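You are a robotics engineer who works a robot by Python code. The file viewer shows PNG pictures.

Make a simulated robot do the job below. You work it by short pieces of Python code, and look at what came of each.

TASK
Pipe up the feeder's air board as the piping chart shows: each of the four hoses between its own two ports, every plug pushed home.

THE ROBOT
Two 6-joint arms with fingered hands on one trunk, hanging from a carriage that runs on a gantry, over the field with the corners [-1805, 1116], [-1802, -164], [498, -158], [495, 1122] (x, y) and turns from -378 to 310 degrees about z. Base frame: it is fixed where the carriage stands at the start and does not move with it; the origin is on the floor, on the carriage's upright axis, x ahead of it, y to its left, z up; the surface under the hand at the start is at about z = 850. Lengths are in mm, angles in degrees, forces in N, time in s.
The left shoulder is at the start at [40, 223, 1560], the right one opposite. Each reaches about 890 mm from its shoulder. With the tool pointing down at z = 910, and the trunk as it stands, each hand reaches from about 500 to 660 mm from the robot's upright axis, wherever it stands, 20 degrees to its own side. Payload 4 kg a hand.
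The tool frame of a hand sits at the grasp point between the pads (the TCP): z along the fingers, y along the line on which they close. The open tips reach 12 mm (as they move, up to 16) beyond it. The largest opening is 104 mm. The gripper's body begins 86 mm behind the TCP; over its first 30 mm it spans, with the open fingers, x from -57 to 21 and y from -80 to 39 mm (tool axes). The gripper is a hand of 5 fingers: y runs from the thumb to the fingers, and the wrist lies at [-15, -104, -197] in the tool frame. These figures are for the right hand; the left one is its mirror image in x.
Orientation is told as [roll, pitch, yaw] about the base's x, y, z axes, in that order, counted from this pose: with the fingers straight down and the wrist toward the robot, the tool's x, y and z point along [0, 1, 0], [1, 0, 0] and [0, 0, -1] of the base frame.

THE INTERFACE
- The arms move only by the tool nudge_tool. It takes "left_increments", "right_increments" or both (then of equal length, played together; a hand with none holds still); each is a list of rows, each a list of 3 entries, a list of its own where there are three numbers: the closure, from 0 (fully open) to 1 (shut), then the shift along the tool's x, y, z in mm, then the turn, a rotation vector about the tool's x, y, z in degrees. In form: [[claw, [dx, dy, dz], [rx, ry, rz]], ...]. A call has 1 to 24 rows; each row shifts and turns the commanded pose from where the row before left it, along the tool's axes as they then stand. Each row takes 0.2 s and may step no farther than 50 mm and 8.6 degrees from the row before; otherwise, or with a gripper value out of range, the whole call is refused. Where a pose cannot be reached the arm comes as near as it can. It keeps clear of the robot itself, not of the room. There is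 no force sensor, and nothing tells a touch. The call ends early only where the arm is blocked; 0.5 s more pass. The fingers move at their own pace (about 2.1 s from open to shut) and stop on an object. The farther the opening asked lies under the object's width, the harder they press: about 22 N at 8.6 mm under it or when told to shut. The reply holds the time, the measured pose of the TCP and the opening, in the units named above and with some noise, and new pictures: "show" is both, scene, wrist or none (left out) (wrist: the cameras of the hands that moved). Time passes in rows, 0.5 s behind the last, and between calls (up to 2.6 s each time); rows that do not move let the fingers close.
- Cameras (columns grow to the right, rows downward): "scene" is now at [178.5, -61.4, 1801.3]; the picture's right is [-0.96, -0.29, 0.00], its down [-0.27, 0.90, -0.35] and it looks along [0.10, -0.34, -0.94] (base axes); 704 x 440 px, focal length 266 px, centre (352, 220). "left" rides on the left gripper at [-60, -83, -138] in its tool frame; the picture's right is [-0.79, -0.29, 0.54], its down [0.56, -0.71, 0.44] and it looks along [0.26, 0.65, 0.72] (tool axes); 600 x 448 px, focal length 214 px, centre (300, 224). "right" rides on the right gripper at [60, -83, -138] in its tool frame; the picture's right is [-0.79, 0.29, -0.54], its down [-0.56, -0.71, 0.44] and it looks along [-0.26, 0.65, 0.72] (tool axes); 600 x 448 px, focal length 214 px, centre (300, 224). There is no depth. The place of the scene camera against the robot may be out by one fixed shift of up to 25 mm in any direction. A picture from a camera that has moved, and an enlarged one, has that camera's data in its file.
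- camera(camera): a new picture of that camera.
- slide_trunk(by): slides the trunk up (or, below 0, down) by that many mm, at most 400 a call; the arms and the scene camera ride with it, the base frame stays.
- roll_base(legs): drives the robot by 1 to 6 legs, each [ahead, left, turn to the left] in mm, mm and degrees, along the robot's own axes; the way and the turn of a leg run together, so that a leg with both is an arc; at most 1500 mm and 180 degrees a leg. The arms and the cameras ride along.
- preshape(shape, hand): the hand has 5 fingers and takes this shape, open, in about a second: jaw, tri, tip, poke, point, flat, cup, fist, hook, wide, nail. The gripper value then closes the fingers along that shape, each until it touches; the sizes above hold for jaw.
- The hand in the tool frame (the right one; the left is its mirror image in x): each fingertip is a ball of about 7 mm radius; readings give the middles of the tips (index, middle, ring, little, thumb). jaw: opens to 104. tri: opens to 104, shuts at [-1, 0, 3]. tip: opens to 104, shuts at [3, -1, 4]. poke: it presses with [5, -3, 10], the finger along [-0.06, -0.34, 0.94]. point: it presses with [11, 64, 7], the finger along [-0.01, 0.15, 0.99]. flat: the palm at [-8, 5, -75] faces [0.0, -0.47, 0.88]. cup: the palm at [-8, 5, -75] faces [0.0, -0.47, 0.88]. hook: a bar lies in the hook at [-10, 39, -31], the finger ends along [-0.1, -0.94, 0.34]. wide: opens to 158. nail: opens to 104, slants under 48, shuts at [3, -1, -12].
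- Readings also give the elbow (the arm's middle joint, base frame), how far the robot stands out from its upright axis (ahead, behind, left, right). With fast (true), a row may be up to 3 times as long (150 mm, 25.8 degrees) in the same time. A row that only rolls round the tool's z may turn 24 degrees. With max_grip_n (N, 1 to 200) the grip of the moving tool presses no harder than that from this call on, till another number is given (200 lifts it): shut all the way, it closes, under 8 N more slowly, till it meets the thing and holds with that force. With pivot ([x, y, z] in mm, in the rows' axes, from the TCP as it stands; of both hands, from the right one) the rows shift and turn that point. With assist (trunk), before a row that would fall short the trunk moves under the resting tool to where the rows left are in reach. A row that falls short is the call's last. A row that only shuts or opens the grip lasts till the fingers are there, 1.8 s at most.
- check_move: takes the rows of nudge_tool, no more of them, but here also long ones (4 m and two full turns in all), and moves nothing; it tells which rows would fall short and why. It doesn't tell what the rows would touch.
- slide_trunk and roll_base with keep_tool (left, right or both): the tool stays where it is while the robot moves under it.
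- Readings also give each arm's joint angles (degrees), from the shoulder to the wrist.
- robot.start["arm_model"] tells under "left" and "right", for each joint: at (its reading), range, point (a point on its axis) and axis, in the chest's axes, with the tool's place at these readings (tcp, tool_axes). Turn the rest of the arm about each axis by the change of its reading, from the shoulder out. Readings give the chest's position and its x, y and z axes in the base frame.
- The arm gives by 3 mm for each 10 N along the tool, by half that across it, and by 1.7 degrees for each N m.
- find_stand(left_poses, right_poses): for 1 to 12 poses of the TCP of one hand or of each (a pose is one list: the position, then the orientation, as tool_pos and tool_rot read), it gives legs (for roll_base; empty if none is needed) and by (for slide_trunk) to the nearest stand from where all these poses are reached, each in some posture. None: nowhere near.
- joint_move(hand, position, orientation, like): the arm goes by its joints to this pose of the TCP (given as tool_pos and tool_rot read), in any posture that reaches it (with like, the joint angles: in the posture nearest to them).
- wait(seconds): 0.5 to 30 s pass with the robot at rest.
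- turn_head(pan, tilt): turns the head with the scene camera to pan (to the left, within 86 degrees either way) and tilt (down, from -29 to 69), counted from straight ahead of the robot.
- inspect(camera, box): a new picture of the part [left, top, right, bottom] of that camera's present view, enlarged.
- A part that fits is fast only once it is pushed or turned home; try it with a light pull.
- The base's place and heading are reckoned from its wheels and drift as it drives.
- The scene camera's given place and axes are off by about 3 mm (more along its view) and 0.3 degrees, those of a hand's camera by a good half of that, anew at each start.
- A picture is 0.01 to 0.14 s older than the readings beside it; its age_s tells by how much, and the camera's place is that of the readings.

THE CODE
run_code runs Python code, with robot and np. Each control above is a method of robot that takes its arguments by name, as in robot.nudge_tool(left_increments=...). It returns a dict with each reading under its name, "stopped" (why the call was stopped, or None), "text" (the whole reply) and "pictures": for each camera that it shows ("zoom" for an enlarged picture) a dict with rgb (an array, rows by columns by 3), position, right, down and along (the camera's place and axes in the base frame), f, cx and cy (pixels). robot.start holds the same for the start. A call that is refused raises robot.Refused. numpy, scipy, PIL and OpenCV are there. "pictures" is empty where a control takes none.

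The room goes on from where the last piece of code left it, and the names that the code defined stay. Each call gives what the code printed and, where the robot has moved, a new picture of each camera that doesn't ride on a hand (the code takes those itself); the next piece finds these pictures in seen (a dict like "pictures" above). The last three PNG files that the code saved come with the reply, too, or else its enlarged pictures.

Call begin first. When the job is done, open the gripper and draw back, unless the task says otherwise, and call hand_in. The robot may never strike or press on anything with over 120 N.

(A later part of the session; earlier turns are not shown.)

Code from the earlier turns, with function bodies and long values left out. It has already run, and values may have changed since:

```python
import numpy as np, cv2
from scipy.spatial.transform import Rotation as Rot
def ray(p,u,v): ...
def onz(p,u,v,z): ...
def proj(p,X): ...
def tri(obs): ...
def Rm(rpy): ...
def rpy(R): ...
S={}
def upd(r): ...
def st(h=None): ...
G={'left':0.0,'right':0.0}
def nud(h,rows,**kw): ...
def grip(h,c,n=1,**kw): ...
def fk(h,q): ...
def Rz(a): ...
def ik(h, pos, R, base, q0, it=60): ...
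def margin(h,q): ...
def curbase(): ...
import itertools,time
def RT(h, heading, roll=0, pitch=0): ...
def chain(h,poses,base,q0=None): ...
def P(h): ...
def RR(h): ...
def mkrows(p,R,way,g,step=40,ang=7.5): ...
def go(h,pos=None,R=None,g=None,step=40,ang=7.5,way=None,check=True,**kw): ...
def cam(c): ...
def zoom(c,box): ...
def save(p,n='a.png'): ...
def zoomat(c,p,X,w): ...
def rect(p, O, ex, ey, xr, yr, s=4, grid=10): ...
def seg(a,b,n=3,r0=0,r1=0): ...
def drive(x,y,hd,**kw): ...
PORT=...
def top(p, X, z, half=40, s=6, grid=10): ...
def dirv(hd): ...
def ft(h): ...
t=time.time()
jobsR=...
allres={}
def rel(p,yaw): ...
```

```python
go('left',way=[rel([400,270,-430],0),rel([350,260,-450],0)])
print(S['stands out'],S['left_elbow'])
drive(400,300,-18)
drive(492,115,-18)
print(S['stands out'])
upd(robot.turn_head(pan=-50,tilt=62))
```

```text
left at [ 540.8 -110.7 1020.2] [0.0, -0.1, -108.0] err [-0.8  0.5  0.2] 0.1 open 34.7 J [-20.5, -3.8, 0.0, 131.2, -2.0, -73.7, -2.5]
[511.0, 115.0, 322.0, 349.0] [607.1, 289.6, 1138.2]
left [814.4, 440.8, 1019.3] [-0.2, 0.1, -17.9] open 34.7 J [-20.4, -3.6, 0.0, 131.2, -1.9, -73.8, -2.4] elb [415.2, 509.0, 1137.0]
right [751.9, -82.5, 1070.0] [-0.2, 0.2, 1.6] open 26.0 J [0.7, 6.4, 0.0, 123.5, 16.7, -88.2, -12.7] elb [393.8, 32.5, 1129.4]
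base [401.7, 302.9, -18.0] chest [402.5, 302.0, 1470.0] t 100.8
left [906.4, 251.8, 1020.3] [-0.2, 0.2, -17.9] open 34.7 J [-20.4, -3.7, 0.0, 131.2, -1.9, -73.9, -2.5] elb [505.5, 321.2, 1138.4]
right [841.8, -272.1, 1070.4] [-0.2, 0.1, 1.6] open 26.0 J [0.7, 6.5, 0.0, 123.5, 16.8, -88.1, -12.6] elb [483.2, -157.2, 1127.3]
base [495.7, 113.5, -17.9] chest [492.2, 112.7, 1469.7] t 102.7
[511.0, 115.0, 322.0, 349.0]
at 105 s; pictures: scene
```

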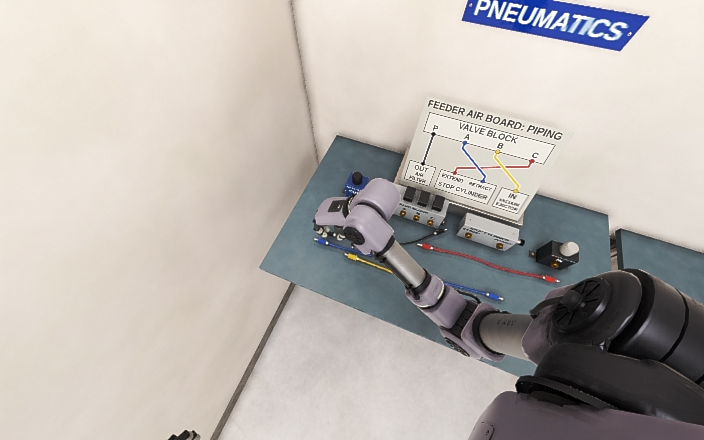

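```python
def hole(z,X):
    # find dark hole ringed by white inside brass, near the projection of X
    im=z['rgb'].astype(np.float32);u=proj(z,X);dist=np.linalg.norm(np.array(X)-z['position']);s=z['f']/dist
    g=im.mean(2);b=im[...,2]
    dark=((g<60)&(np.abs(im[...,0]-im[...,2])<22)).astype(np.uint8)
    n,lab,stt,cen=cv2.connectedComponentsWithStats(dark)
    best=None
    for i in range(1,n):
        a=stt[i,4]/s/s
        if a<10 or a>110 or np.linalg.norm(cen[i]-u)>16*s: continue
        m=(lab==i).astype(np.uint8)
        k=max(3,int(1.6*s)|1);ring=cv2.dilate(m,np.ones((k,k),np.uint8))-m
        sc=np.percentile(b[ring>0],60)
        if best is None or sc>best[0]: best=(sc,i)
    if best is None: return None
    m=(lab==best[1]).astype(np.uint8)
    cs,_=cv2.findContours(m,cv2.RETR_EXTERNAL,cv2.CHAIN_APPROX_NONE)
    e=cv2.fitEllipse(max(cs,key=len))
    return np.array(e[0])+0.5,np.array(e[1])/s,best[0]
OBS=[]
def survey(h,names,tag=''):
    v=cam(h);tiles=[]
    for n in names:
        X=PORT[n];d=np.array(X)-v['position']
        if d@v['along']<30: continue
        u=proj(v,X)
        if not(15<u[0]<585 and 15<u[1]<433): continue
        z=zoomat(h,v,X,100);r=hole(z,X)
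        if r is None or r[2]<70: print(n,'not found');continue
        OBS.append(dict(h=h,n=n,z={k:z[k] for k in z if k!='rgb'},uv=r[0],R=RR(h),p=P(h),stand=STAND))
        im=z['rgb'].copy();cv2.drawMarker(im,tuple(int(x) for x in r[0]),(255,0,0),cv2.MARKER_CROSS,15,1)
        c=np.clip(r[0].astype(int),[90,90],[510,358]);tiles.append(im[c[1]-90:c[1]+90,c[0]-90:c[0]+90])
    return v,tiles
def sheet(tiles,name='a.png',n=7):
    if not tiles: return
    while len(tiles)%n and len(tiles)>n: tiles=tiles+[np.zeros_like(tiles[0])]
    save(np.vstack([np.hstack(tiles[i:i+n]) for i in range(0,len(tiles),n)]),name)
STAND=1
PORT.update(OUT=[881.6,-508.8,887.6],P=[739.3,-509.3,888],A=[689,-509.5,888],B=[639,-509.5,888],C=[589,-510,888])
T=[];V=[]
for pos,R in [([860,-340,1000],Rm([0,0,-50])),([800,-370,960],Rm([0,0,-90])),([780,-400,950],RT('right',-50,15)),([800,-420,930],RT('right',-90,25)),([881,-440,900],RT('right',-90,35))]:
    go('right',pos,R,g=0.7)
    v,t=survey('right',['OUT','P','A','B','C']);T+=t;V.append(v['rgb'])
sheet(T);save(np.hstack(V[2:]),'b.png')
for n in ['OUT','P','A','B','C']:
    o=[(x['z'],*x['uv']) for x in OBS if x['n']==n]
    if len(o)>1: print(n,*tri(o))
```

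```text
right at [ 860.1 -340.1 1001. ] [0.0, 0.0, -50.0] err [ 0.1 -0.1  1. ] 0.0 open 31.1 J [3.2, -1.4, 0.0, 101.4, -20.7, -72.9, 32.3]
OUT not found
right at [ 799.8 -368.3  959. ] [0.1, 0.1, -89.8] err [-0.2  1.7 -1. ] 0.2 open 31.1 J [2.4, -0.9, 0.0, 91.9, -36.0, -82.7, 72.9]
P not found
A not found
B not found
C not found
right at [ 779.2 -401.   949.7] [0.0, 14.8, -140.3] err [-0.8 -1.  -0.3] 0.4 open 31.1 J [11.5, 9.7, 0.0, 84.4, -10.0, -107.0, 117.6]
B not found
right at [ 799.8 -420.1  930.6] [-0.2, 24.7, 179.7] err [-0.2 -0.1  0.6] 0.4 open 31.1 J [15.4, 14.5, 0.0, 78.0, 9.7, -105.4, 158.7]
OUT not found
P not found
A not found
B not found
C not found
right at [ 881.9 -439.8  900.8] [0.2, 35.4, -179.6] err [0.9 0.2 0.8] 0.5 open 31.1 J [25.7, 12.5, 0.0, 58.2, 10.4, -86.0, 155.4]
P not found
A not found
OUT [ 885.085 -513.162  882.574] [array([-18.4, -12.3]), array([-49.1,  -9.8]), array([ 57.2, -55.4])]
P [ 739.687 -510.285  885.156] [array([0.1, 0.2]), array([-0.3,  0.2])]
A [ 689.41  -510.614  884.99 ] [array([-0.1,  0.1]), array([-0. ,  0.1])]
C [ 588.875 -511.11   884.982] [array([0.2, 0.3]), array([-0.2,  0.2])]
at 113 s; pictures: scene, a.png, b.png
```

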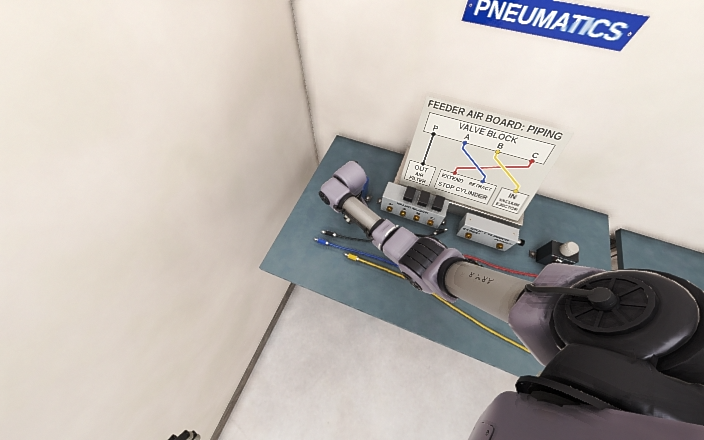

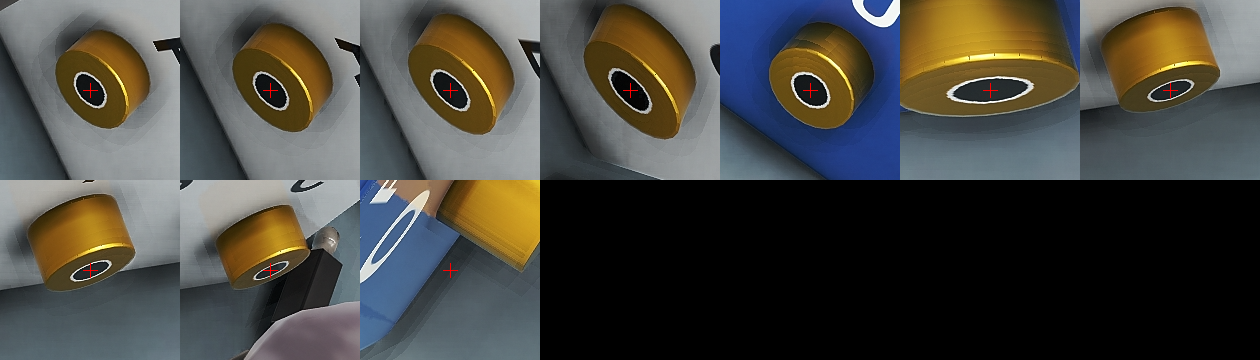

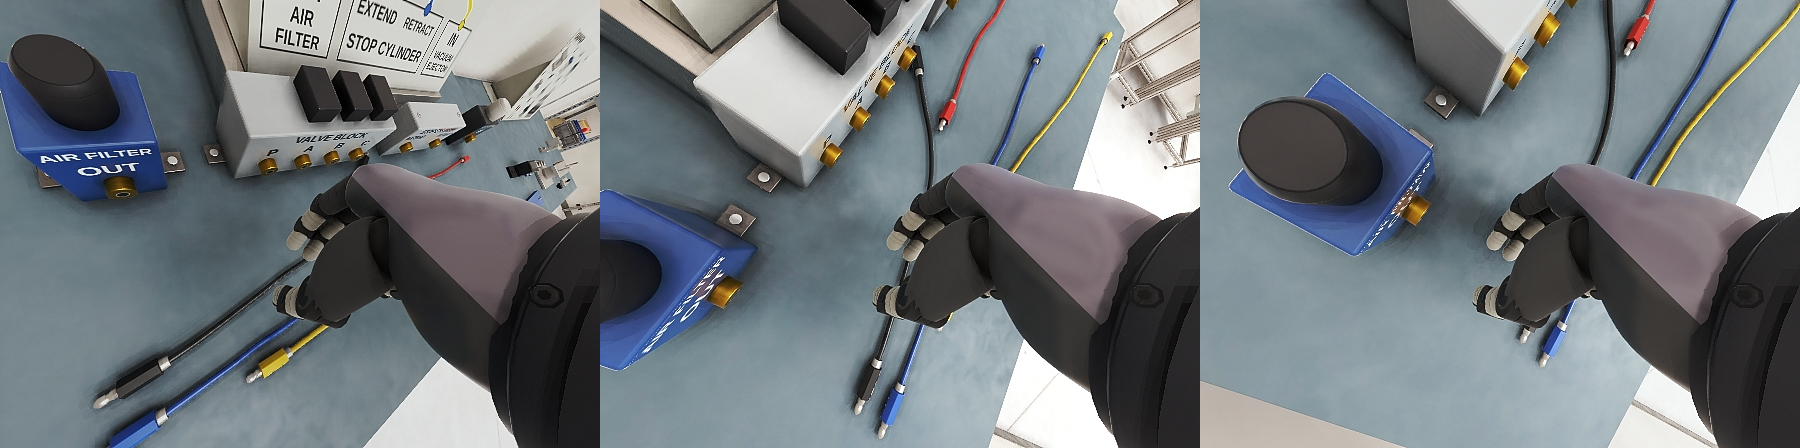

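```python
OBS.pop()
def reach(h,pos,R):
    q,e,_=ik(h,pos,R,curbase(),S[h+'_joint angles']);return e<1 and margin(h,q)>3
T=[]
poses=[([860,-390,960],RT('right',-50,25)),([830,-390,930],RT('right',-20,10)),([790,-400,930],RT('right',0,0)),([720,-400,940],RT('right',10,20)),([680,-410,930],RT('right',20,0)),([640,-400,950],RT('right',0,-20,0)),
([640,-410,940],RT('right',10,0,20)),([680,-390,950],RT('right',0,0,-20)),([620,-410,930],RT('right',40,0)),([700,-380,980],RT('right',-25,10))]
for pos,R in poses:
    try: go('right',pos,R,g=0.7)
    except Exception as e: print('skip',str(e)[:120]);continue
    v,t=survey('right',['OUT','P','A','B','C']);T+=t
sheet(T)
```

```text
right at [ 858.1 -389.8  960.1] [0.1, 25.0, -139.8] err [-1.9  0.2  0.1] 0.2 open 31.1 J [20.8, 8.0, 0.0, 76.2, -3.1, -102.9, 118.2]
A not found
B not found
C not found
right at [ 833.1 -388.7  929.8] [-0.2, 10.0, -109.8] err [ 3.1  1.3 -0.2] 0.3 open 31.1 J [14.7, 3.2, 0.0, 75.0, -23.8, -90.4, 91.0]
P not found
A not found
B not found
C not found
right at [ 788.7 -399.6  929.6] [0.0, 0.0, -90.1] err [-1.3  0.4 -0.4] 0.1 open 31.1 J [2.5, 4.0, 0.0, 86.0, -31.7, -78.1, 76.3]
P not found
A not found
B not found
C not found
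right at [ 721.7 -400.1  939.9] [-0.1, 19.9, -80.0] err [ 1.7 -0.1 -0.1] 0.1 open 31.1 J [-6.6, 21.5, 0.0, 101.6, 5.8, -87.3, 66.1]
A not found
B not found
C not found
right at [ 679.2 -409.1  929.7] [0.1, 0.2, -70.2] err [-0.8  0.9 -0.3] 0.3 open 31.1 J [-21.3, 18.7, 0.0, 105.7, -16.0, -65.7, 66.4]
A not found
B not found
C not found
right at [ 639.4 -400.5  949.4] [0.2, -19.9, -90.0] err [-0.6 -0.5 -0.6] 0.2 open 31.1 J [-24.8, 6.6, 0.0, 101.7, -53.2, -69.0, 92.6]
OUT not found
right at [ 640.3 -410.4  941.5] [-20.0, 0.0, -80.1] err [ 0.3 -0.4  1.5] 0.1 open 31.1 J [-14.2, 12.1, 0.0, 101.2, -29.8, -86.8, 60.1]
C not found
right at [ 679.7 -390.   949.4] [19.9, 0.1, -90.0] err [-0.3  0.  -0.6] 0.1 open 31.1 J [-28.0, 16.4, 0.0, 110.7, -23.0, -60.4, 97.3]
B not found
C not found
right at [ 619.6 -410.3  929.8] [-0.2, -0.1, -50.2] err [-0.4 -0.3 -0.2] 0.3 open 31.1 J [-38.3, 33.2, 0.0, 110.7, -8.0, -47.1, 63.4]
A not found
B not found
C not found
right at [ 700.6 -379.8  979.7] [-0.1, 9.7, -114.7] err [ 0.6  0.2 -0.3] 0.4 open 31.1 J [-5.9, 11.3, 0.0, 107.7, -16.4, -104.9, 93.8]
C not found
at 127 s; pictures: scene, a.png
```

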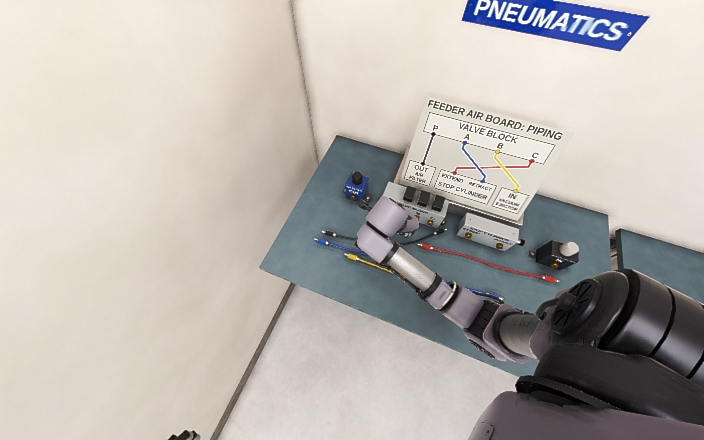

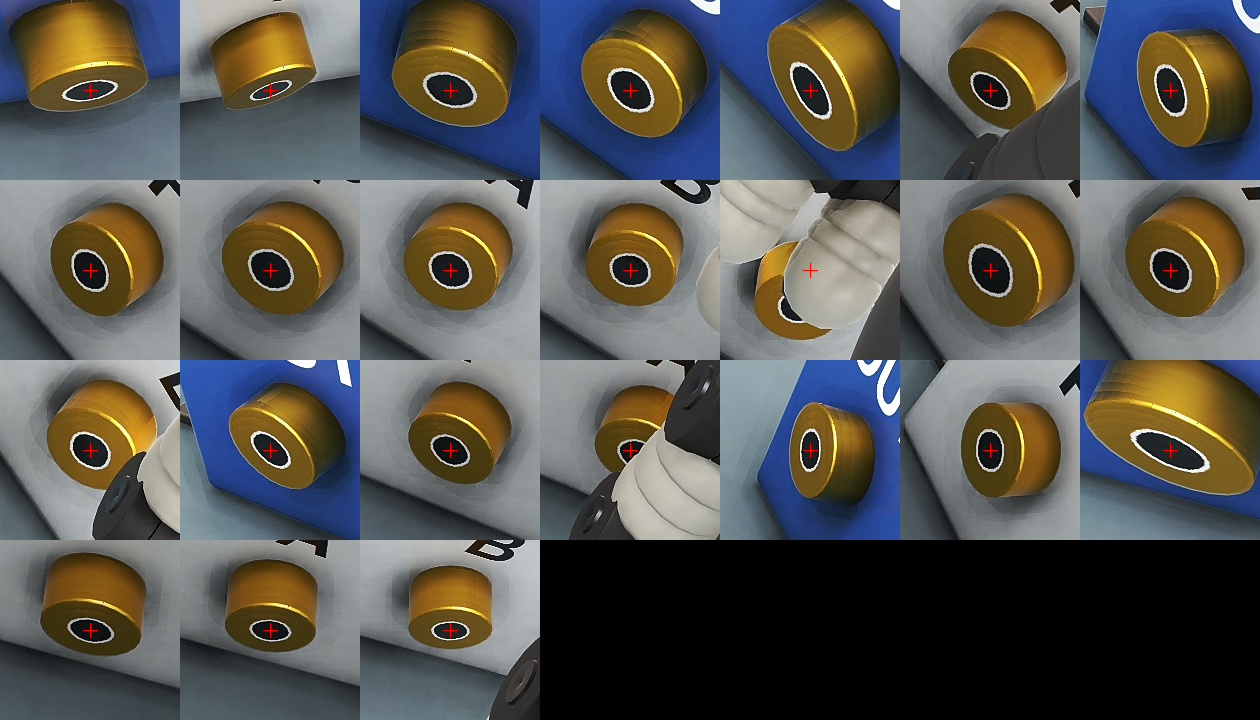

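```python
from scipy.optimize import least_squares
n0=len(OBS)-24
OBS=[o for i,o in enumerate(OBS) if i-n0 not in (11,17)]
CAL={'left':np.zeros(6),'right':np.zeros(6)}
def corr(z,R,c):
    dR=R@Rot.from_rotvec(np.radians(c[3:])).as_matrix()@R.T
    q=dict(z);q['position']=z['position']+R@c[:3]
    for k in('right','down','along'): q[k]=dR@z[k]
    return q
def BA(h,obs,fit=True):
    keys=sorted({(o['stand'],o['n']) for o in obs})
    def res(x):
        c=x[:6] if fit else CAL[h];out=[]
        for o in obs:
            X=x[6+3*keys.index((o['stand'],o['n'])):][:3];z=corr(o['z'],o['R'],c)
            a,d=ray(z,*o['uv']);w=X-a;out+=list((w-d*(w@d))/0.7)
        return np.r_[out,x[:3]/2.0,x[3:6]/0.2]
    x0=np.r_[np.zeros(6),np.concatenate([PORT[k[1]] for k in keys])]
    s=least_squares(res,x0,loss='soft_l1');cov=np.linalg.inv(s.jac.T@s.jac);sd=np.sqrt(np.diag(cov))
    print('cal',s.x[:6],sd[:6],'rms',np.sqrt(np.mean(res(s.x)[:-6]**2))*0.7)
    out={k:s.x[6+3*i:9+3*i] for i,k in enumerate(keys)}
    for i,k in enumerate(keys): print(k,out[k],sd[6+3*i:9+3*i],sum((o['stand'],o['n'])==k for o in obs))
    return s.x[:6],out
cR,out=BA('right',OBS)
# how the picture's camera pose relates to the tool reading
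print([ (o['R'].T@(o['z']['position']-o['p'])).round(1) for o in OBS[::4]])
```

```text
cal [-0.888 -0.055 -0.889  0.039  0.048  0.05 ] [0.74  0.81  0.958 0.14  0.111 0.118] rms 0.35175744963831357
(1, 'A') [ 689.366 -509.346  886.732] [0.575 0.88  1.318] 5
(1, 'B') [ 639.536 -508.939  887.295] [0.94  1.538 1.668] 4
(1, 'C') [ 589.171 -509.944  886.519] [1.97  1.335 1.958] 2
(1, 'OUT') [ 879.374 -508.567  887.338] [0.601 0.562 1.008] 10
(1, 'P') [ 739.451 -509.107  887.004] [0.47  0.543 0.995] 10
[array([  60.1,  -84.7, -137.1]), array([  59.9,  -83.1, -139.1]), array([  61.7,  -82.6, -137.5]), array([  62.9,  -82.9, -138.5]), array([  60.1,  -82. , -137.5]), array([  60. ,  -84.3, -136.4]), array([  61.4,  -83.3, -137.6]), array([  59.8,  -84.1, -139.1])]
at 127 s; pictures: none, as the robot has not moved
```

```python
CAL['right']=cR
for k,X in out.items(): PORT[k[1]]=list(X)
r=robot.camera(camera='right');print(r.keys());print(r['text'])
for i in range(3):
    r=robot.camera(camera='right');print(r['pictures']['right']['position'],r['pictures']['right']['along'])
for i in range(4):
    upd(robot.wait(seconds=0.5));r=robot.camera(camera='right');p=r['pictures']['right'];print(P('right'),S['right_tool_rot'],p['position'],RR('right').T@(p['position']-P('right')))
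go('right',[860,-370,930],RT('right',5,0))
v=cam('right');zz=zoomat('right',v,[915,-345,857],130);zz=corr(zz,RR('right'),CAL['right'])
save(np.hstack([v['rgb'],cv2.resize(top(zz,[915,-345],857,half=50),(448,448))]))
```

```text
dict_keys(['stopped', 'text', 'taken', 'pictures'])
taken
[ 780.  -350.9 1130.9] [-0.449 -0.362 -0.817]
[ 780.  -350.9 1130.9] [-0.449 -0.362 -0.817]
[ 780.  -350.9 1130.9] [-0.449 -0.362 -0.817]
[ 700.7 -379.8  979.6] [-0.1, 9.7, -114.5] [ 780.  -350.8 1130.8] [  59.891  -83.902 -139.156]
[ 700.6 -379.8  979.6] [-0.1, 9.7, -114.5] [ 780.  -350.8 1130.8] [  59.982  -83.943 -139.149]
[ 700.6 -379.8  979.6] [-0.1, 9.7, -114.5] [ 780.  -350.9 1130.8] [  60.023  -83.853 -139.165]
[ 700.7 -379.8  979.6] [-0.1, 9.7, -114.5] [ 780.  -350.9 1130.8] [  59.932  -83.813 -139.171]
right at [ 859.6 -369.2  931.2] [0.3, 0.4, -85.2] err [-0.4  0.8  1.2] 0.5 open 31.1 J [10.8, -2.3, 0.0, 76.4, -37.2, -74.6, 73.7]
at 131 s; pictures: scene, a.png
```

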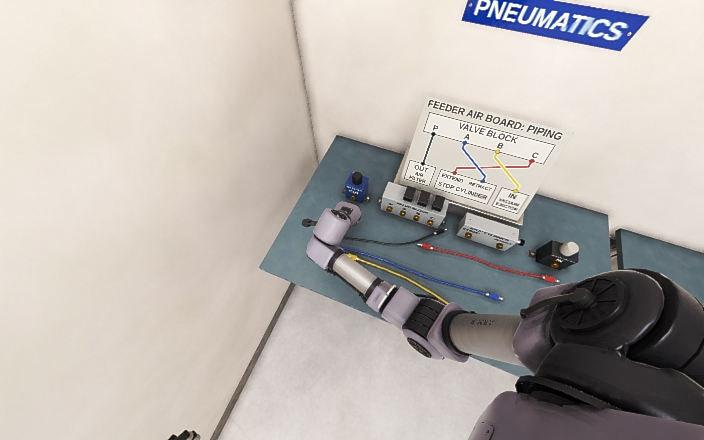

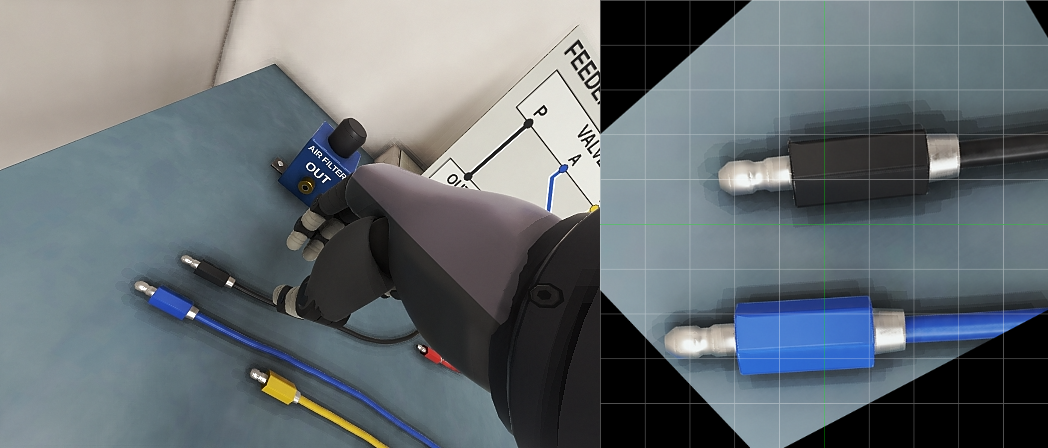

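```python
def camR(z): return np.array([z['right'],z['down'],z['along']]).T
MNT={}
o=[x for x in OBS if x['h']=='right']
MNT['right']=(np.mean([x['R'].T@(x['z']['position']-x['p']) for x in o],0),Rot.from_matrix([x['R'].T@camR(x['z']) for x in o]).mean().as_matrix())
print(MNT['right'])
M=np.diag([-1,1,1.])
MNT['left']=(M@MNT['right'][0],M@MNT['right'][1]@np.diag([-1,1,1.]));print(MNT['left'])
def tpose(h,z):
    R=Rot.from_matrix(camR(z)).as_matrix()@MNT[h][1].T;return z['position']-R@MNT[h][0],R
def sync(h):
    v=cam(h);p,R=tpose(h,v);S[h+'_tool_pos']=list(p.round(2));S[h+'_tool_rot']=list(rpy(R).round(3));return v
_go=go
def go(h,pos=None,R=None,g=None,step=40,ang=7.5,way=None,check=True,quiet=False,**kw):
    sync(h)
    g=G[h] if g is None else g
    if way is None: way=[(P(h) if pos is None else np.array(pos,float),RR(h) if R is None else R)]
    rows=mkrows(P(h),RR(h),way,g,step,ang)
    if check:
        q=S[h+'_joint angles'];p=P(h);Rc=RR(h)
        for rw in rows:
            p=p+Rc@np.array(rw[1]);Rc=Rc@Rot.from_rotvec(np.radians(rw[2])).as_matrix()
            q,e,_=ik(h,p,Rc,curbase(),q,it=25)
            if e>2: raise Exception('offline IK fails at %s %s q=%s e=%.1f'%(p,rpy(Rc),q,e))
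    for i in range(0,len(rows),24):
        r=nud(h,rows[i:i+24],**kw)
        if r.get('stopped'): raise Exception(r['text'])
    sync(h)
    err=P(h)-np.array(way[-1][0]);ea=np.degrees(np.linalg.norm(Rot.from_matrix(RR(h)@way[-1][1].T).as_rotvec()))
    if not quiet: print(h,'at',P(h).round(1),np.round(S[h+'_tool_rot'],1),'err',err.round(1),round(ea,1),'open',S[h+'_opening'],'J',S[h+'_joint angles'])
    return r
def cz(h,X,w=100):
    v=cam(h);z=zoomat(h,v,X,w);return corr(z,tpose(h,z)[1],CAL[h])
def grasp_pose(h,c,hd,dx=1.5,dy=-3):
    R=RT(h,hd);p=np.array([c[0],c[1],0.])-dx*dirv(hd)-dy*R[:,1];return p,R
c=[907.2,-357.5];hd=5.2
p,R=grasp_pose('right',c,hd)
go('right',p+[0,0,885],R,g=0.74,step=25)
grip('right',0.74)
zz=cz('right',[*c,857],120)
save(np.hstack([zz['rgb'],cv2.resize(top(zz,c,857),(448,448))]));print(S['right_opening'],ft('right'))
```

```text
(array([  60.466,  -83.256, -137.783]), array([[-0.789, -0.559, -0.257],
       [ 0.29 , -0.706,  0.647],
       [-0.542,  0.436,  0.718]]))
(array([ -60.466,  -83.256, -137.783]), array([[-0.789,  0.559,  0.257],
       [-0.29 , -0.706,  0.647],
       [ 0.542,  0.436,  0.718]]))
right at [ 903.5 -359.4  885.3] [ -0.   -0.1 -85. ] err [-2.5  1.2  0.3] 0.2 open 28.1 J [18.9, -4.2, 0.0, 55.6, -42.3, -65.5, 83.1]
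28.1 [[6.8, 21.1, 3.7], [-9.9, 20.7, 4.2], [-0.2, -20.8, 3.4]]
at 132 s; pictures: scene, a.png
```

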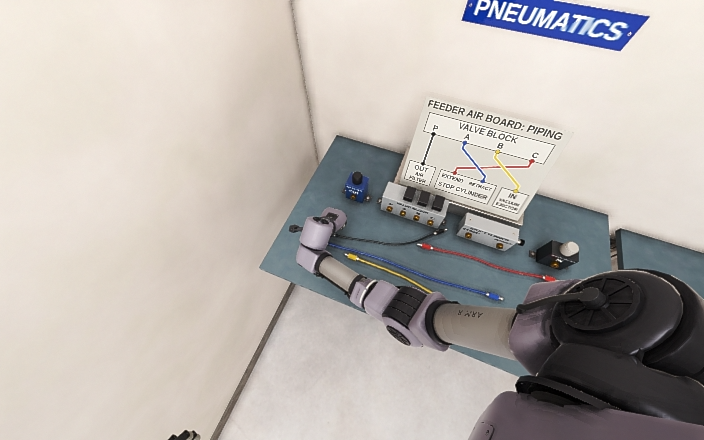

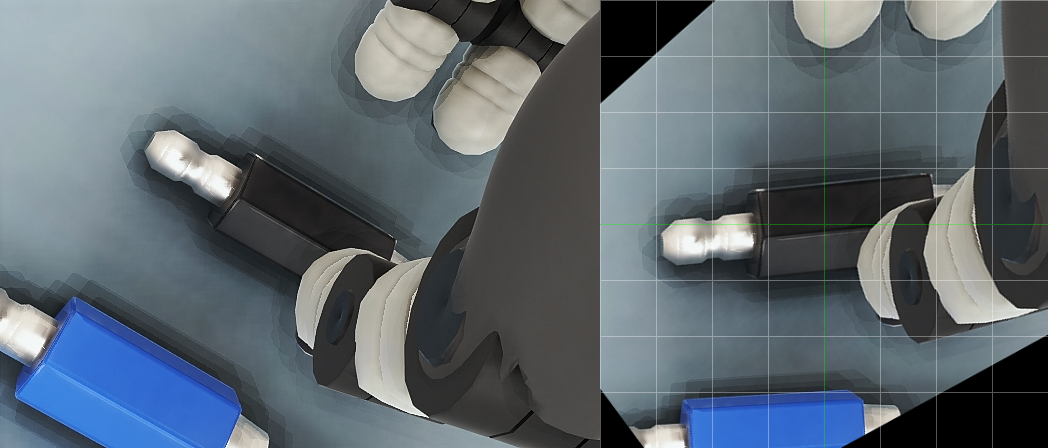

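```python
def stem(z,X,zp=857,half=12):
    # centroid of bright unsaturated blob on plane zp
    im=rect(z,[X[0],X[1],zp],[1,0,0],[0,1,0],(-half,half),(-half,half),s=8,grid=0).astype(int)
    m=((im[...,0]-im[...,2])>-6)&(im[...,0]>110)
    n,lab,stt,cen=cv2.connectedComponentsWithStats(m.astype(np.uint8));i=1+np.argmax(stt[1:,4])
    return np.array(X[:2])+cen[i]/8-half,stt[i,4]/64
cmd=np.zeros(3)
for d in [[0,0,0],[2,0,0],[2,0,0],[2,0,0],[-2,0,0],[-2,0,0],[0,2,0],[0,-2,0],[0,0,2],[0,0,2],[0,0,-2]]:
    Rr=RR('right');nud('right',[[0.74,[float(x) for x in Rr.T@np.array(d)],[0,0,0]]]);cmd+=d
    rd=P('right');z=cz('right',[930,-355,857]);tp=tpose('right',z)[0]
    print(cmd,'reading-cmd',(rd-cmd).round(1),'camera-cmd',(tp-cmd+Rr@CAL['right'][:3]*-1).round(1),'stem',*stem(z,[930,-355]))
```

```text
[0. 0. 0.] reading-cmd [ 903.5 -359.9  886. ] camera-cmd [ 903.3 -359.4  885.3] stem [ 927.919 -355.454] 97.015625
[2. 0. 0.] reading-cmd [ 904.  -359.8  885.4] camera-cmd [ 903.9 -360.   884.3] stem [ 928.481 -355.146] 96.546875
[4. 0. 0.] reading-cmd [ 905.  -359.7  885. ] camera-cmd [ 904.6 -359.6  886.1] stem [ 928.468 -355.516] 98.8125
[6. 0. 0.] reading-cmd [ 904.3 -360.8  885.1] camera-cmd [ 904.7 -361.1  884.7] stem [ 928.976 -355.857] 97.78125
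[4. 0. 0.] reading-cmd [ 904.2 -359.5  884.5] camera-cmd [ 903.9 -360.2  883.5] stem [ 928.697 -354.835] 96.703125
[2. 0. 0.] reading-cmd [ 902.8 -360.4  884.8] camera-cmd [ 904.7 -360.7  885.1] stem [ 929.691 -355.948] 98.171875
[2. 2. 0.] reading-cmd [ 904.2 -358.8  885. ] camera-cmd [ 904.5 -360.1  884.9] stem [ 928.872 -355.948] 98.1875
[2. 0. 0.] reading-cmd [ 904.4 -360.6  884.7] camera-cmd [ 904.1 -361.5  883.8] stem [ 928.963 -355.832] 95.421875
[2. 0. 2.] reading-cmd [ 904.3 -359.7  885. ] camera-cmd [ 904.3 -360.5  885.4] stem [ 928.778 -355.786] 98.21875
[2. 0. 4.] reading-cmd [ 904.2 -360.   884.8] camera-cmd [ 903.7 -360.4  885.8] stem [ 928.284 -356.063] 98.171875
[2. 0. 2.] reading-cmd [ 905.5 -359.   885.2] camera-cmd [ 904.9 -360.3  884.9] stem [ 928.621 -355.99 ] 97.671875
at 138 s; pictures: scene, 279_zoom.png, 282_zoom.png, 285_zoom.png
```

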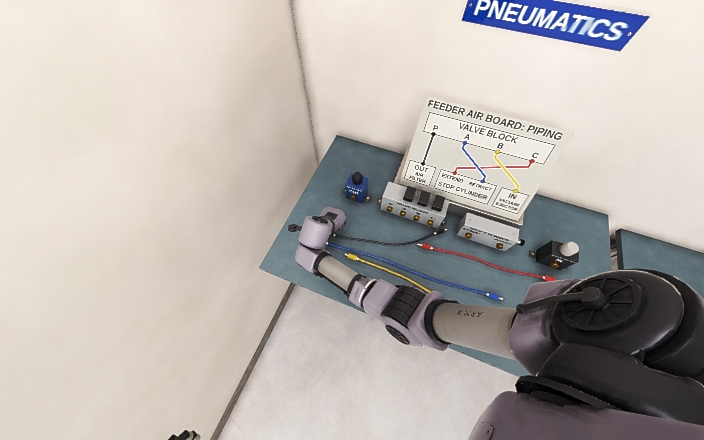

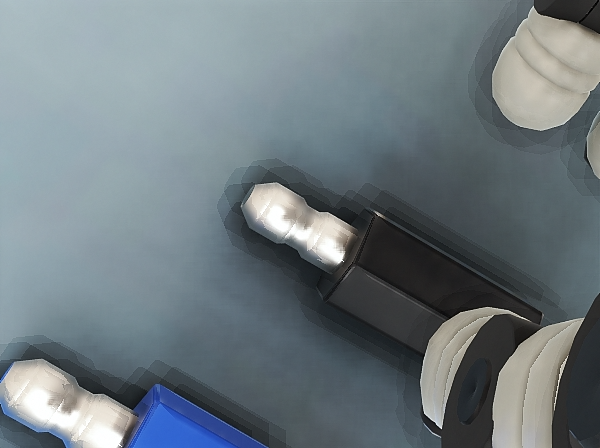

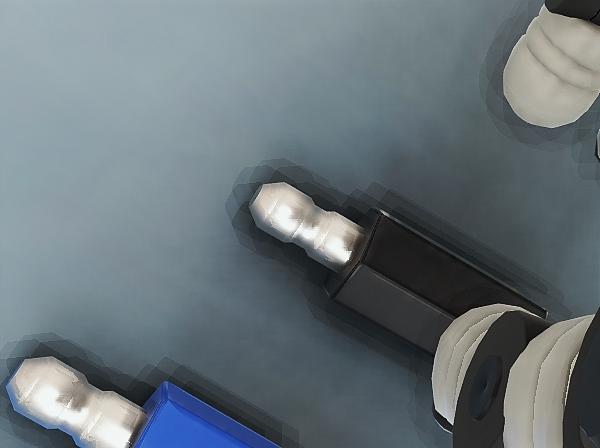

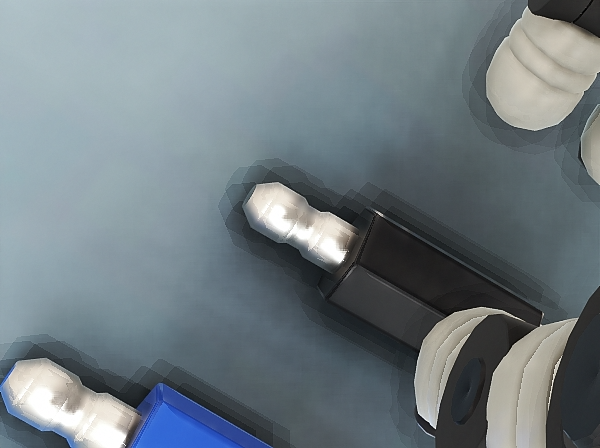

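```python
C={}
def meas(h):
    v=cam(h);p,R=tpose(h,v)
    return (p+np.array(RD[h][0]))/2,Rot.from_matrix([R,Rm(RD[h][1])]).mean().as_matrix()
RD={}
def upd(r):
    for k,v in r.items():
        if k not in('pictures','text'): S[k]=v
    for h in('left','right'):
        if h+'_tool_pos' in r: RD[h]=(r[h+'_tool_pos'],r[h+'_tool_rot'])
    if r.get('stopped'): print('STOPPED:',r['stopped'])
    return r
def reset(h): C[h]=meas(h)
def nud(h,rows,K=0.0,**kw):
    r=robot.nudge_tool(**{h+'_increments':rows},**kw); upd(r); G[h]=rows[-1][0]
    p,R=C[h]
    for rw in rows: p=p+R@np.array(rw[1],float);R=R@Rot.from_rotvec(np.radians(rw[2])).as_matrix()
    C[h]=(p,R)
    if r.get('stopped'): reset(h)
    elif K:
        pm,Rm_=meas(h)
        if np.linalg.norm(pm-p)>4: print('large deviation',(pm-p).round(1))
        C[h]=(p+K*(pm-p),R@Rot.from_rotvec(K*Rot.from_matrix(R.T@Rm_).as_rotvec()).as_matrix())
    return r
def go(h,pos=None,R=None,g=None,step=40,ang=7.5,way=None,check=True,quiet=False,K=0.4,**kw):
    g=G[h] if g is None else g
    p0_,R0_=C[h]
    if way is None: way=[(p0_ if pos is None else np.array(pos,float),R0_ if R is None else R)]
    rows=mkrows(p0_,R0_,way,g,step,ang)
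    if check:
        q=S[h+'_joint angles'];p=p0_;Rc=R0_
        for rw in rows:
            p=p+Rc@np.array(rw[1]);Rc=Rc@Rot.from_rotvec(np.radians(rw[2])).as_matrix()
            q,e,_=ik(h,p,Rc,curbase(),q,it=25)
            if e>2: raise Exception('offline IK fails at %s %s q=%s e=%.1f'%(p,rpy(Rc),q,e))
    for i in range(0,len(rows),24):
        r=nud(h,rows[i:i+24],K=K if i+24>=len(rows) else 0,**kw)
        if r.get('stopped'): raise Exception(r['text'])
    pm,Rm_=meas(h);err=pm-np.array(way[-1][0]);ea=np.degrees(Rot.from_matrix(Rm_@way[-1][1].T).as_rotvec())
    if not quiet: print(h,'at',pm.round(1),rpy(Rm_).round(1),'err',err.round(1),ea.round(1),'open',S[h+'_opening'],'J',S[h+'_joint angles'])
    return r
upd(robot.wait(seconds=0.5));reset('left');reset('right')
C['right']=(np.array([906.3,-360.1,887.0]),C['right'][1])
def toolcam(h,z):
    # the picture with the camera's data in the tool frame
    q=dict(z);Rc=Rot.from_rotvec(np.radians(CAL[h][3:])).as_matrix()@MNT[h][1]
    q.update(position=MNT[h][0]+CAL[h][:3],right=Rc[:,0],down=Rc[:,1],along=Rc[:,2]);return q
def handview(h,w=110):
    s=1 if h=='right' else -1
    t=toolcam(h,dict(f=214.,cx=300.,cy=224.));u=proj(t,[s*18,-3,5])
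    return toolcam(h,zoomat(h,None,u,w))
def plan(h,z,zt=5,s=8):
    sg=1 if h=='right' else -1
    return rect(z,[0,0,zt],[-1,0,0] ,[0,-1,0],(-45,15) if h=='right' else (-15,45),(-28,28),s=s,grid=5)
c=[905.5,-357.6];hd=5.2
p,R=grasp_pose('right',c,hd)
go('right',p+[0,0,868],R,step=10)
go('right',p+[0,0,861.3],R,step=4,K=0)
grip('right',1.0,n=1,max_grip_n=6);grip('right',1.0,n=3)
print(meas('right')[0],S['right_opening'],ft('right'))
h1=handview('right')
go('right',C['right'][0]+[0,0,20],step=4,K=0);print(ft('right'))
h2=handview('right')
save(np.vstack([np.hstack([h1['rgb'],plan('right',h1)]),np.hstack([h2['rgb'],plan('right',h2)])]))
```

```text
right at [ 903.8 -361.6  868.6] [  0.1  -0.1 -84.9] err [-0.5 -0.8  0.6] [-0.1 -0.1 -0.1] open 28.1 J [19.9, -3.7, 0.0, 50.9, -43.2, -62.5, 85.7]
right at [ 905.5 -361.2  861.6] [  0.1  -0.1 -84.9] err [ 1.2 -0.5  0.3] [-0.1 -0.1 -0.1] open 28.1 J [20.4, -3.7, 0.0, 48.8, -43.7, -61.4, 87.0]
[ 905.589 -361.221  861.84 ] 10.6 [[5.7, 10.5, 3.9], [-9.5, 10.7, 3.6], [-0.2, -15.6, 3.5]]
right at [ 905.1 -361.   880.4] [  0.1  -0.1 -84.9] err [ 0.8 -0.3 -0.9] [-0.1 -0.1 -0.1] open 9.4 J [19.3, -4.0, 0.0, 54.2, -42.5, -64.6, 83.8]
[[5.7, 10.5, 3.9], [-10.6, 10.2, 4.0], [0.3, -15.2, 3.0]]
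at 143 s; pictures: scene, a.png
```

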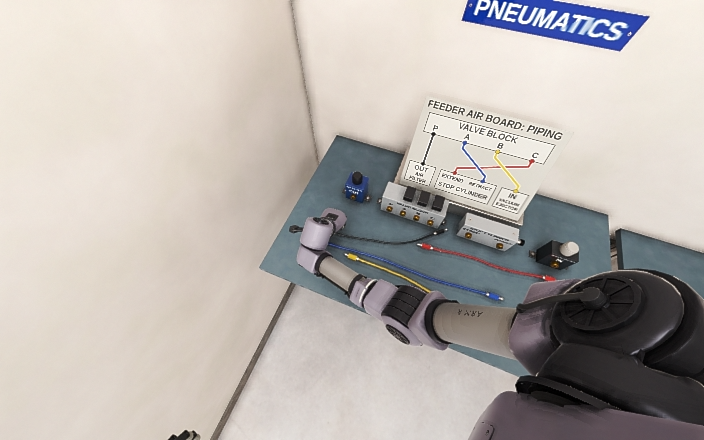

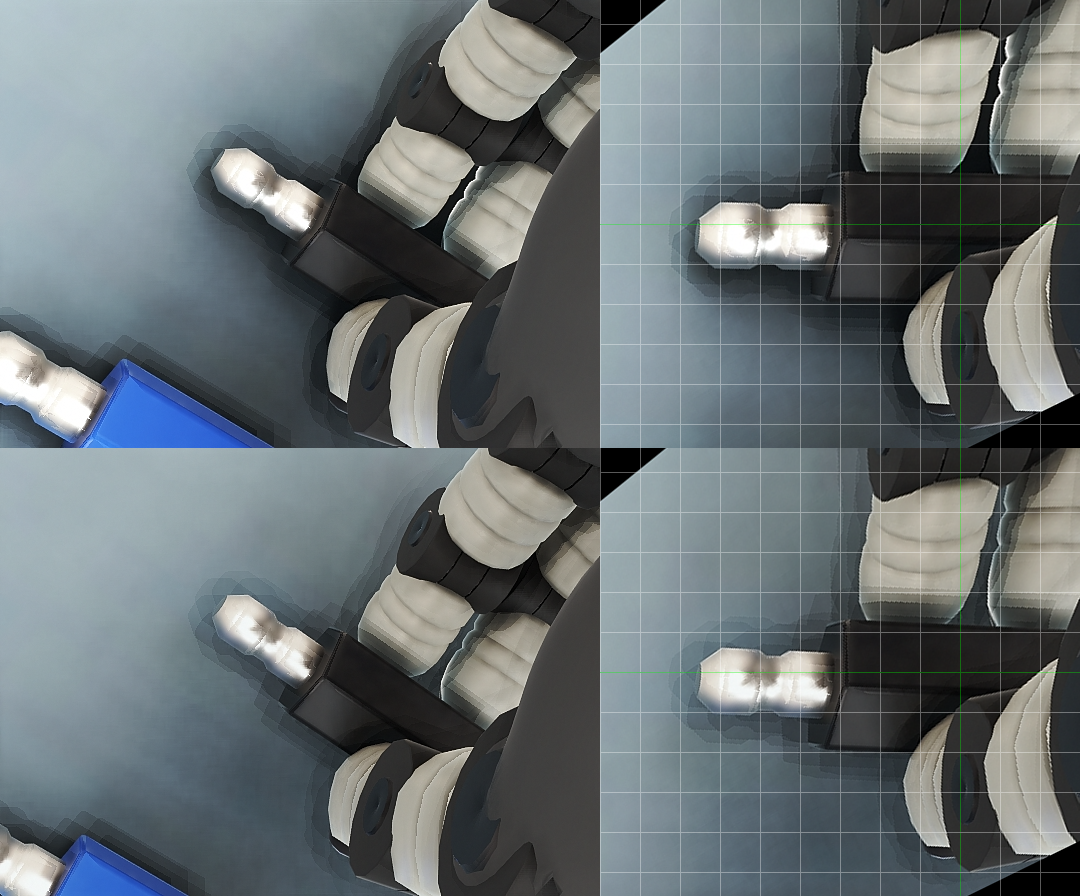

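```python
ims=[]
for F in (10,14,18):
    grip('right',1.0,n=3,max_grip_n=F);print(F,S['right_opening'],ft('right'))
    hh=handview('right');ims.append(plan('right',hh))
save(np.hstack(ims))
```

```text
10 4.7 [[6.1, 7.0, 4.0], [-9.7, 7.0, 3.5], [0.1, -10.2, 1.9]]
14 0.2 [[5.9, 4.4, 3.8], [-10.1, 0.3, 3.3], [0.1, -4.3, 2.7]]
18 0.2 [[5.9, 4.4, 3.8], [-10.0, -0.6, 2.7], [-2.0, -2.6, 1.5]]
at 146 s; pictures: scene, a.png
```

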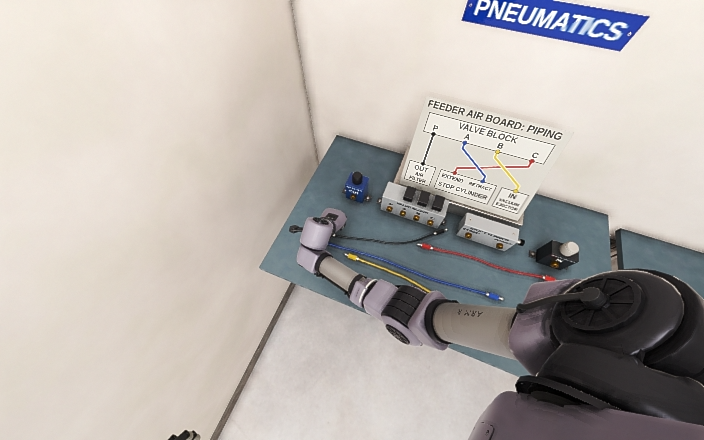

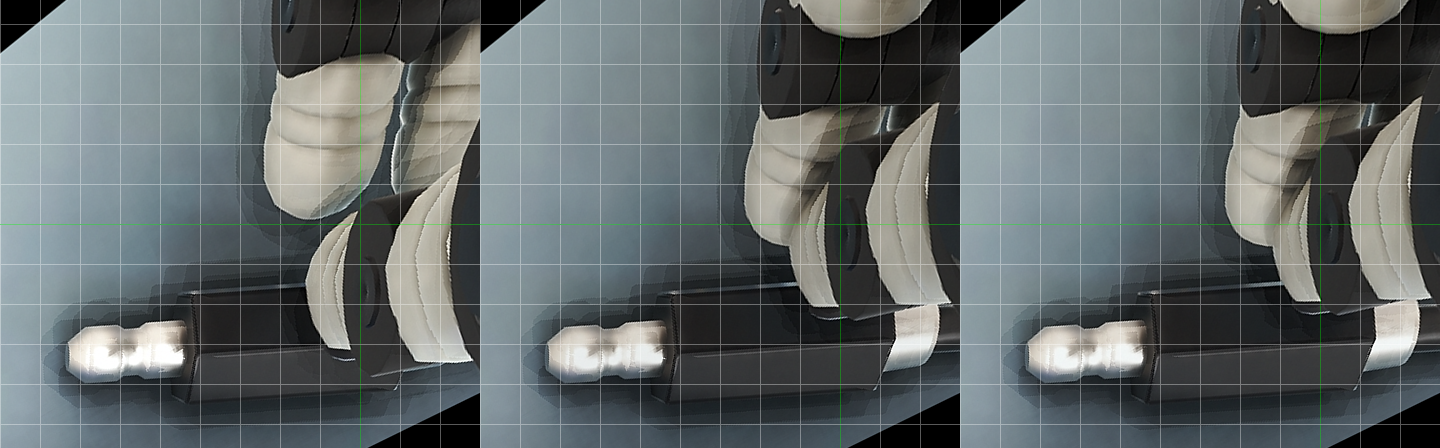

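```python
grip('right',0.74,n=2,max_grip_n=5)
go('right',C['right'][0]+[-15,0,15])
def look(h,c,half=40,w=130,z=857):
    zz=cz(h,[c[0],c[1],z],w);im=top(zz,c,z,half=half,s=8).copy()
    for k in range(-half,half,10):
        cv2.putText(im,str(int(round(c[0]-k))),(int((k+half)*8)+2,12),0,0.4,(255,255,0),1)
        cv2.putText(im,str(int(round(c[1]+k))),(2,int((k+half)*8)-2),0,0.4,(255,255,0),1)
    return im
def px(c,u,v,half=40): return np.array([c[0]-(u/8-half),c[1]+(v/8-half)])
c=[910,-355];save(look('right',c))
```

```text
right at [ 889.7 -359.9  895.8] [  0.2  -0.2 -84.9] err [ 0.4  0.9 -0.5] [-0.1 -0.2 -0.1] open 26.7 J [15.6, -3.9, 0.0, 62.7, -41.1, -67.9, 80.1]
at 148 s; pictures: scene, a.png
```

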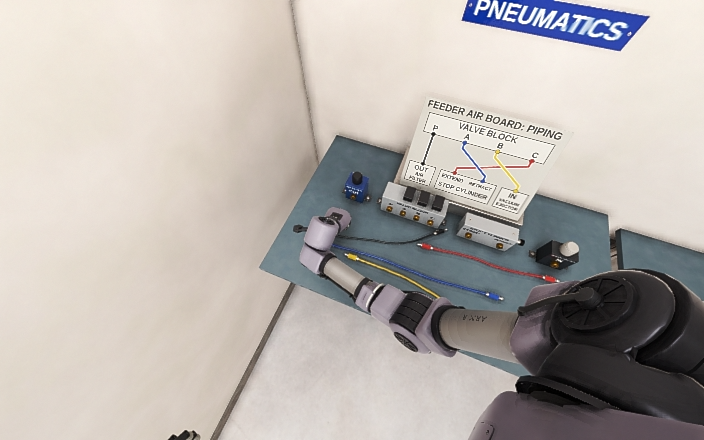

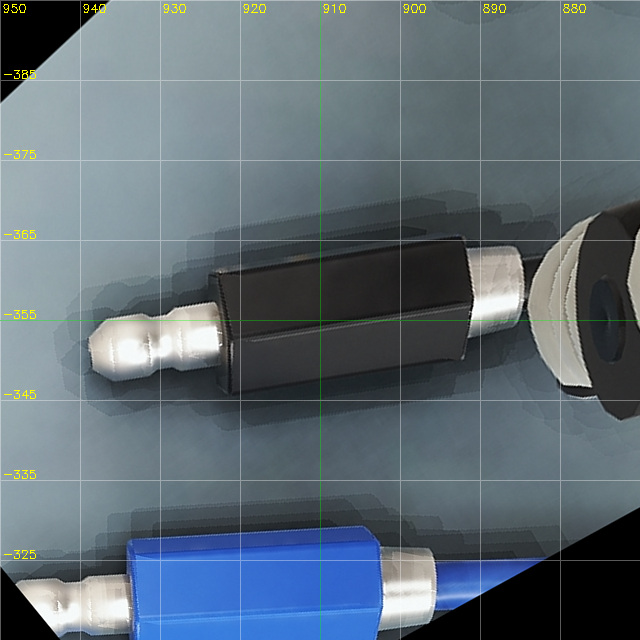

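```python
def plugfrom(c,tip,col,half=40):
    a=px(c,*tip,half);b=px(c,*col,half);d=(a-b)/np.linalg.norm(a-b);print('length',np.linalg.norm(a-b).round(1))
    return a-31.5*d,np.degrees(np.arctan2(d[1],d[0]))
def pick(h,c,hd,g=0.74,F=5,dx=2.0,dy=-2.5,zc=860.7):
    p,R=grasp_pose(h,c,hd,dx,dy)
    go(h,p+[0,0,885],R,g=g,step=25,quiet=True)
    go(h,p+[0,0,868],R,step=10,quiet=True)
    go(h,p+[0,0,zc],R,step=4,K=0)
    grip(h,1.0,n=1,max_grip_n=F)
    last=99
    for i in range(5):
        grip(h,1.0,n=2)
        if abs(S[h+'_opening']-last)<0.8: break
        last=S[h+'_opening']
    print('closed',meas(h)[0],S[h+'_opening'],ft(h))
    h1=handview(h)
    go(h,C[h][0]+[0,0,20],step=4,K=0);print(ft(h))
    h2=handview(h)
    save(np.vstack([np.hstack([h1['rgb'],plan(h,h1)]),np.hstack([h2['rgb'],plan(h,h2)])]))
c,hd=plugfrom(c,(90,351),(524,287));print(c,hd)
pick('right',c,hd)
```

```text
length 54.8
[ 907.587 -355.72 ] 8.388688900560064
right at [ 905.9 -359.1  863. ] [ -0.1  -0.  -81.7] err [-0.1 -0.6  2.3] [-0.1  0.1 -0.1] open 27.0 J [19.4, -3.7, 0.0, 50.3, -43.3, -59.8, 83.7]
closed [ 906.318 -357.693  862.325] 9.2 [[5.6, 11.5, 4.6], [-9.7, 10.5, 4.5], [-0.1, -16.2, 3.2]]
right at [ 906.7 -358.1  880.4] [  0.   -0.  -81.6] err [ 0.7  0.4 -0.3] [ 0. -0. -0.] open 8.6 J [18.2, -4.0, 0.0, 55.8, -42.0, -63.0, 80.5]
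[[5.6, 11.5, 4.6], [-9.7, 10.5, 4.5], [-0.4, -15.3, 2.9]]
at 154 s; pictures: scene, a.png
```

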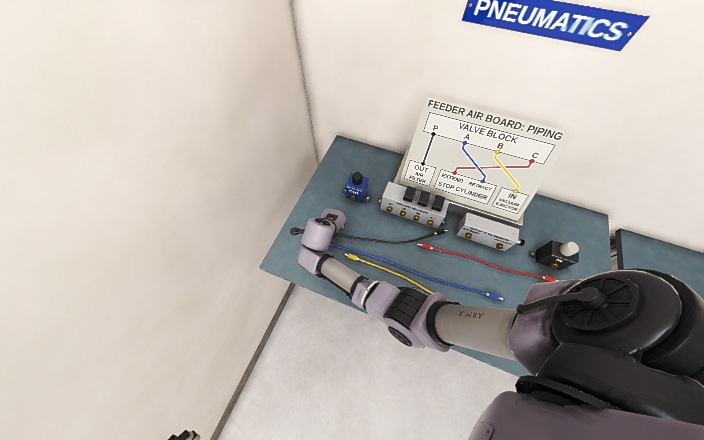

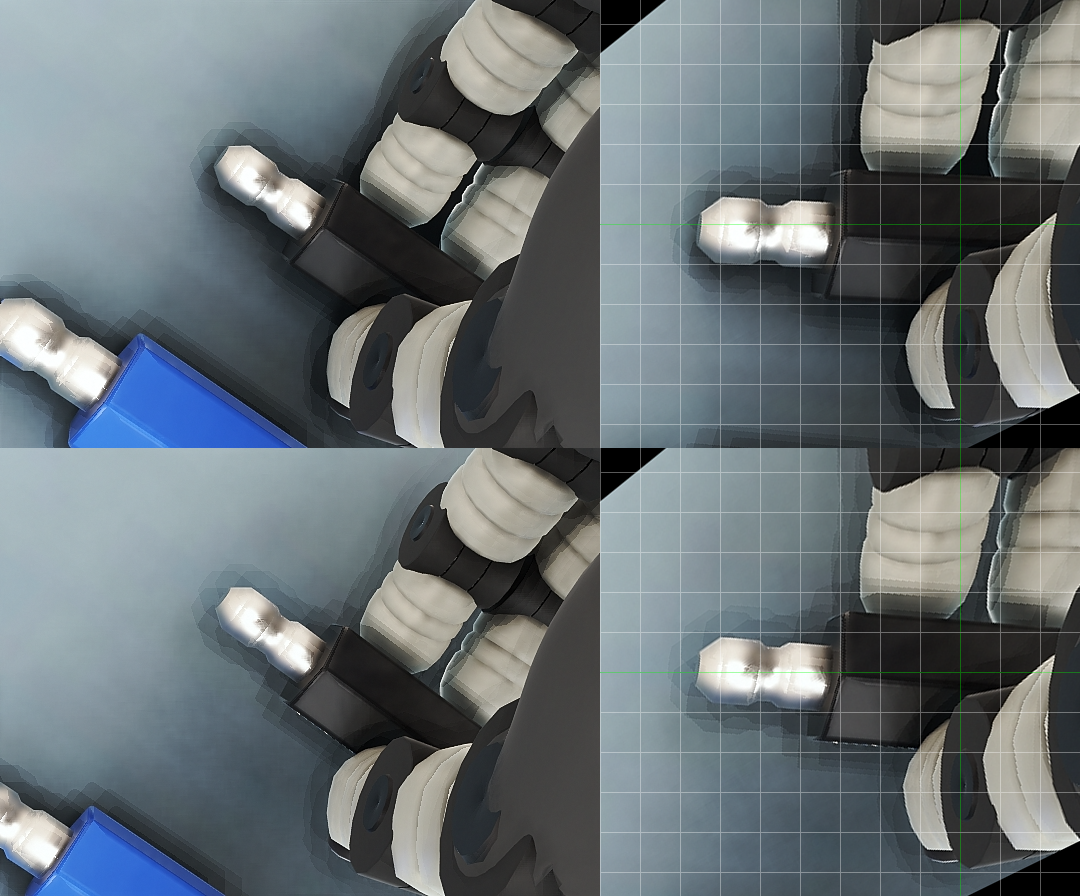

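```python
go('right',way=[([915,-350,900],RT('right',0,0)),([915,-355,905],RT('right',-45,15)),([895,-385,900],RT('right',-80,30)),([879,-440,893],RT('right',-90,30))],step=12,ang=4)
print(ft('right'))
v=cam('right');hh=handview('right')
save(np.hstack([v['rgb'],hh['rgb'],plan('right',hh)]))
ps=cam('scene');zs=zoomat('scene',ps,[780,-420,880],180);save(zs,'b.png')
```

```text
right at [ 878.1 -439.7  893.6] [ -0.1  29.7 179.9] err [-0.9  0.3  0.6] [ 0.1  0.3 -0. ] open 0.0 J [30.2, 11.3, 0.0, 49.7, 6.9, -87.1, 155.1]
[[5.5, 3.5, 4.0], [-9.9, 1.9, 2.4], [-0.1, -5.4, 3.5]]
at 161 s; pictures: scene, a.png, b.png
```

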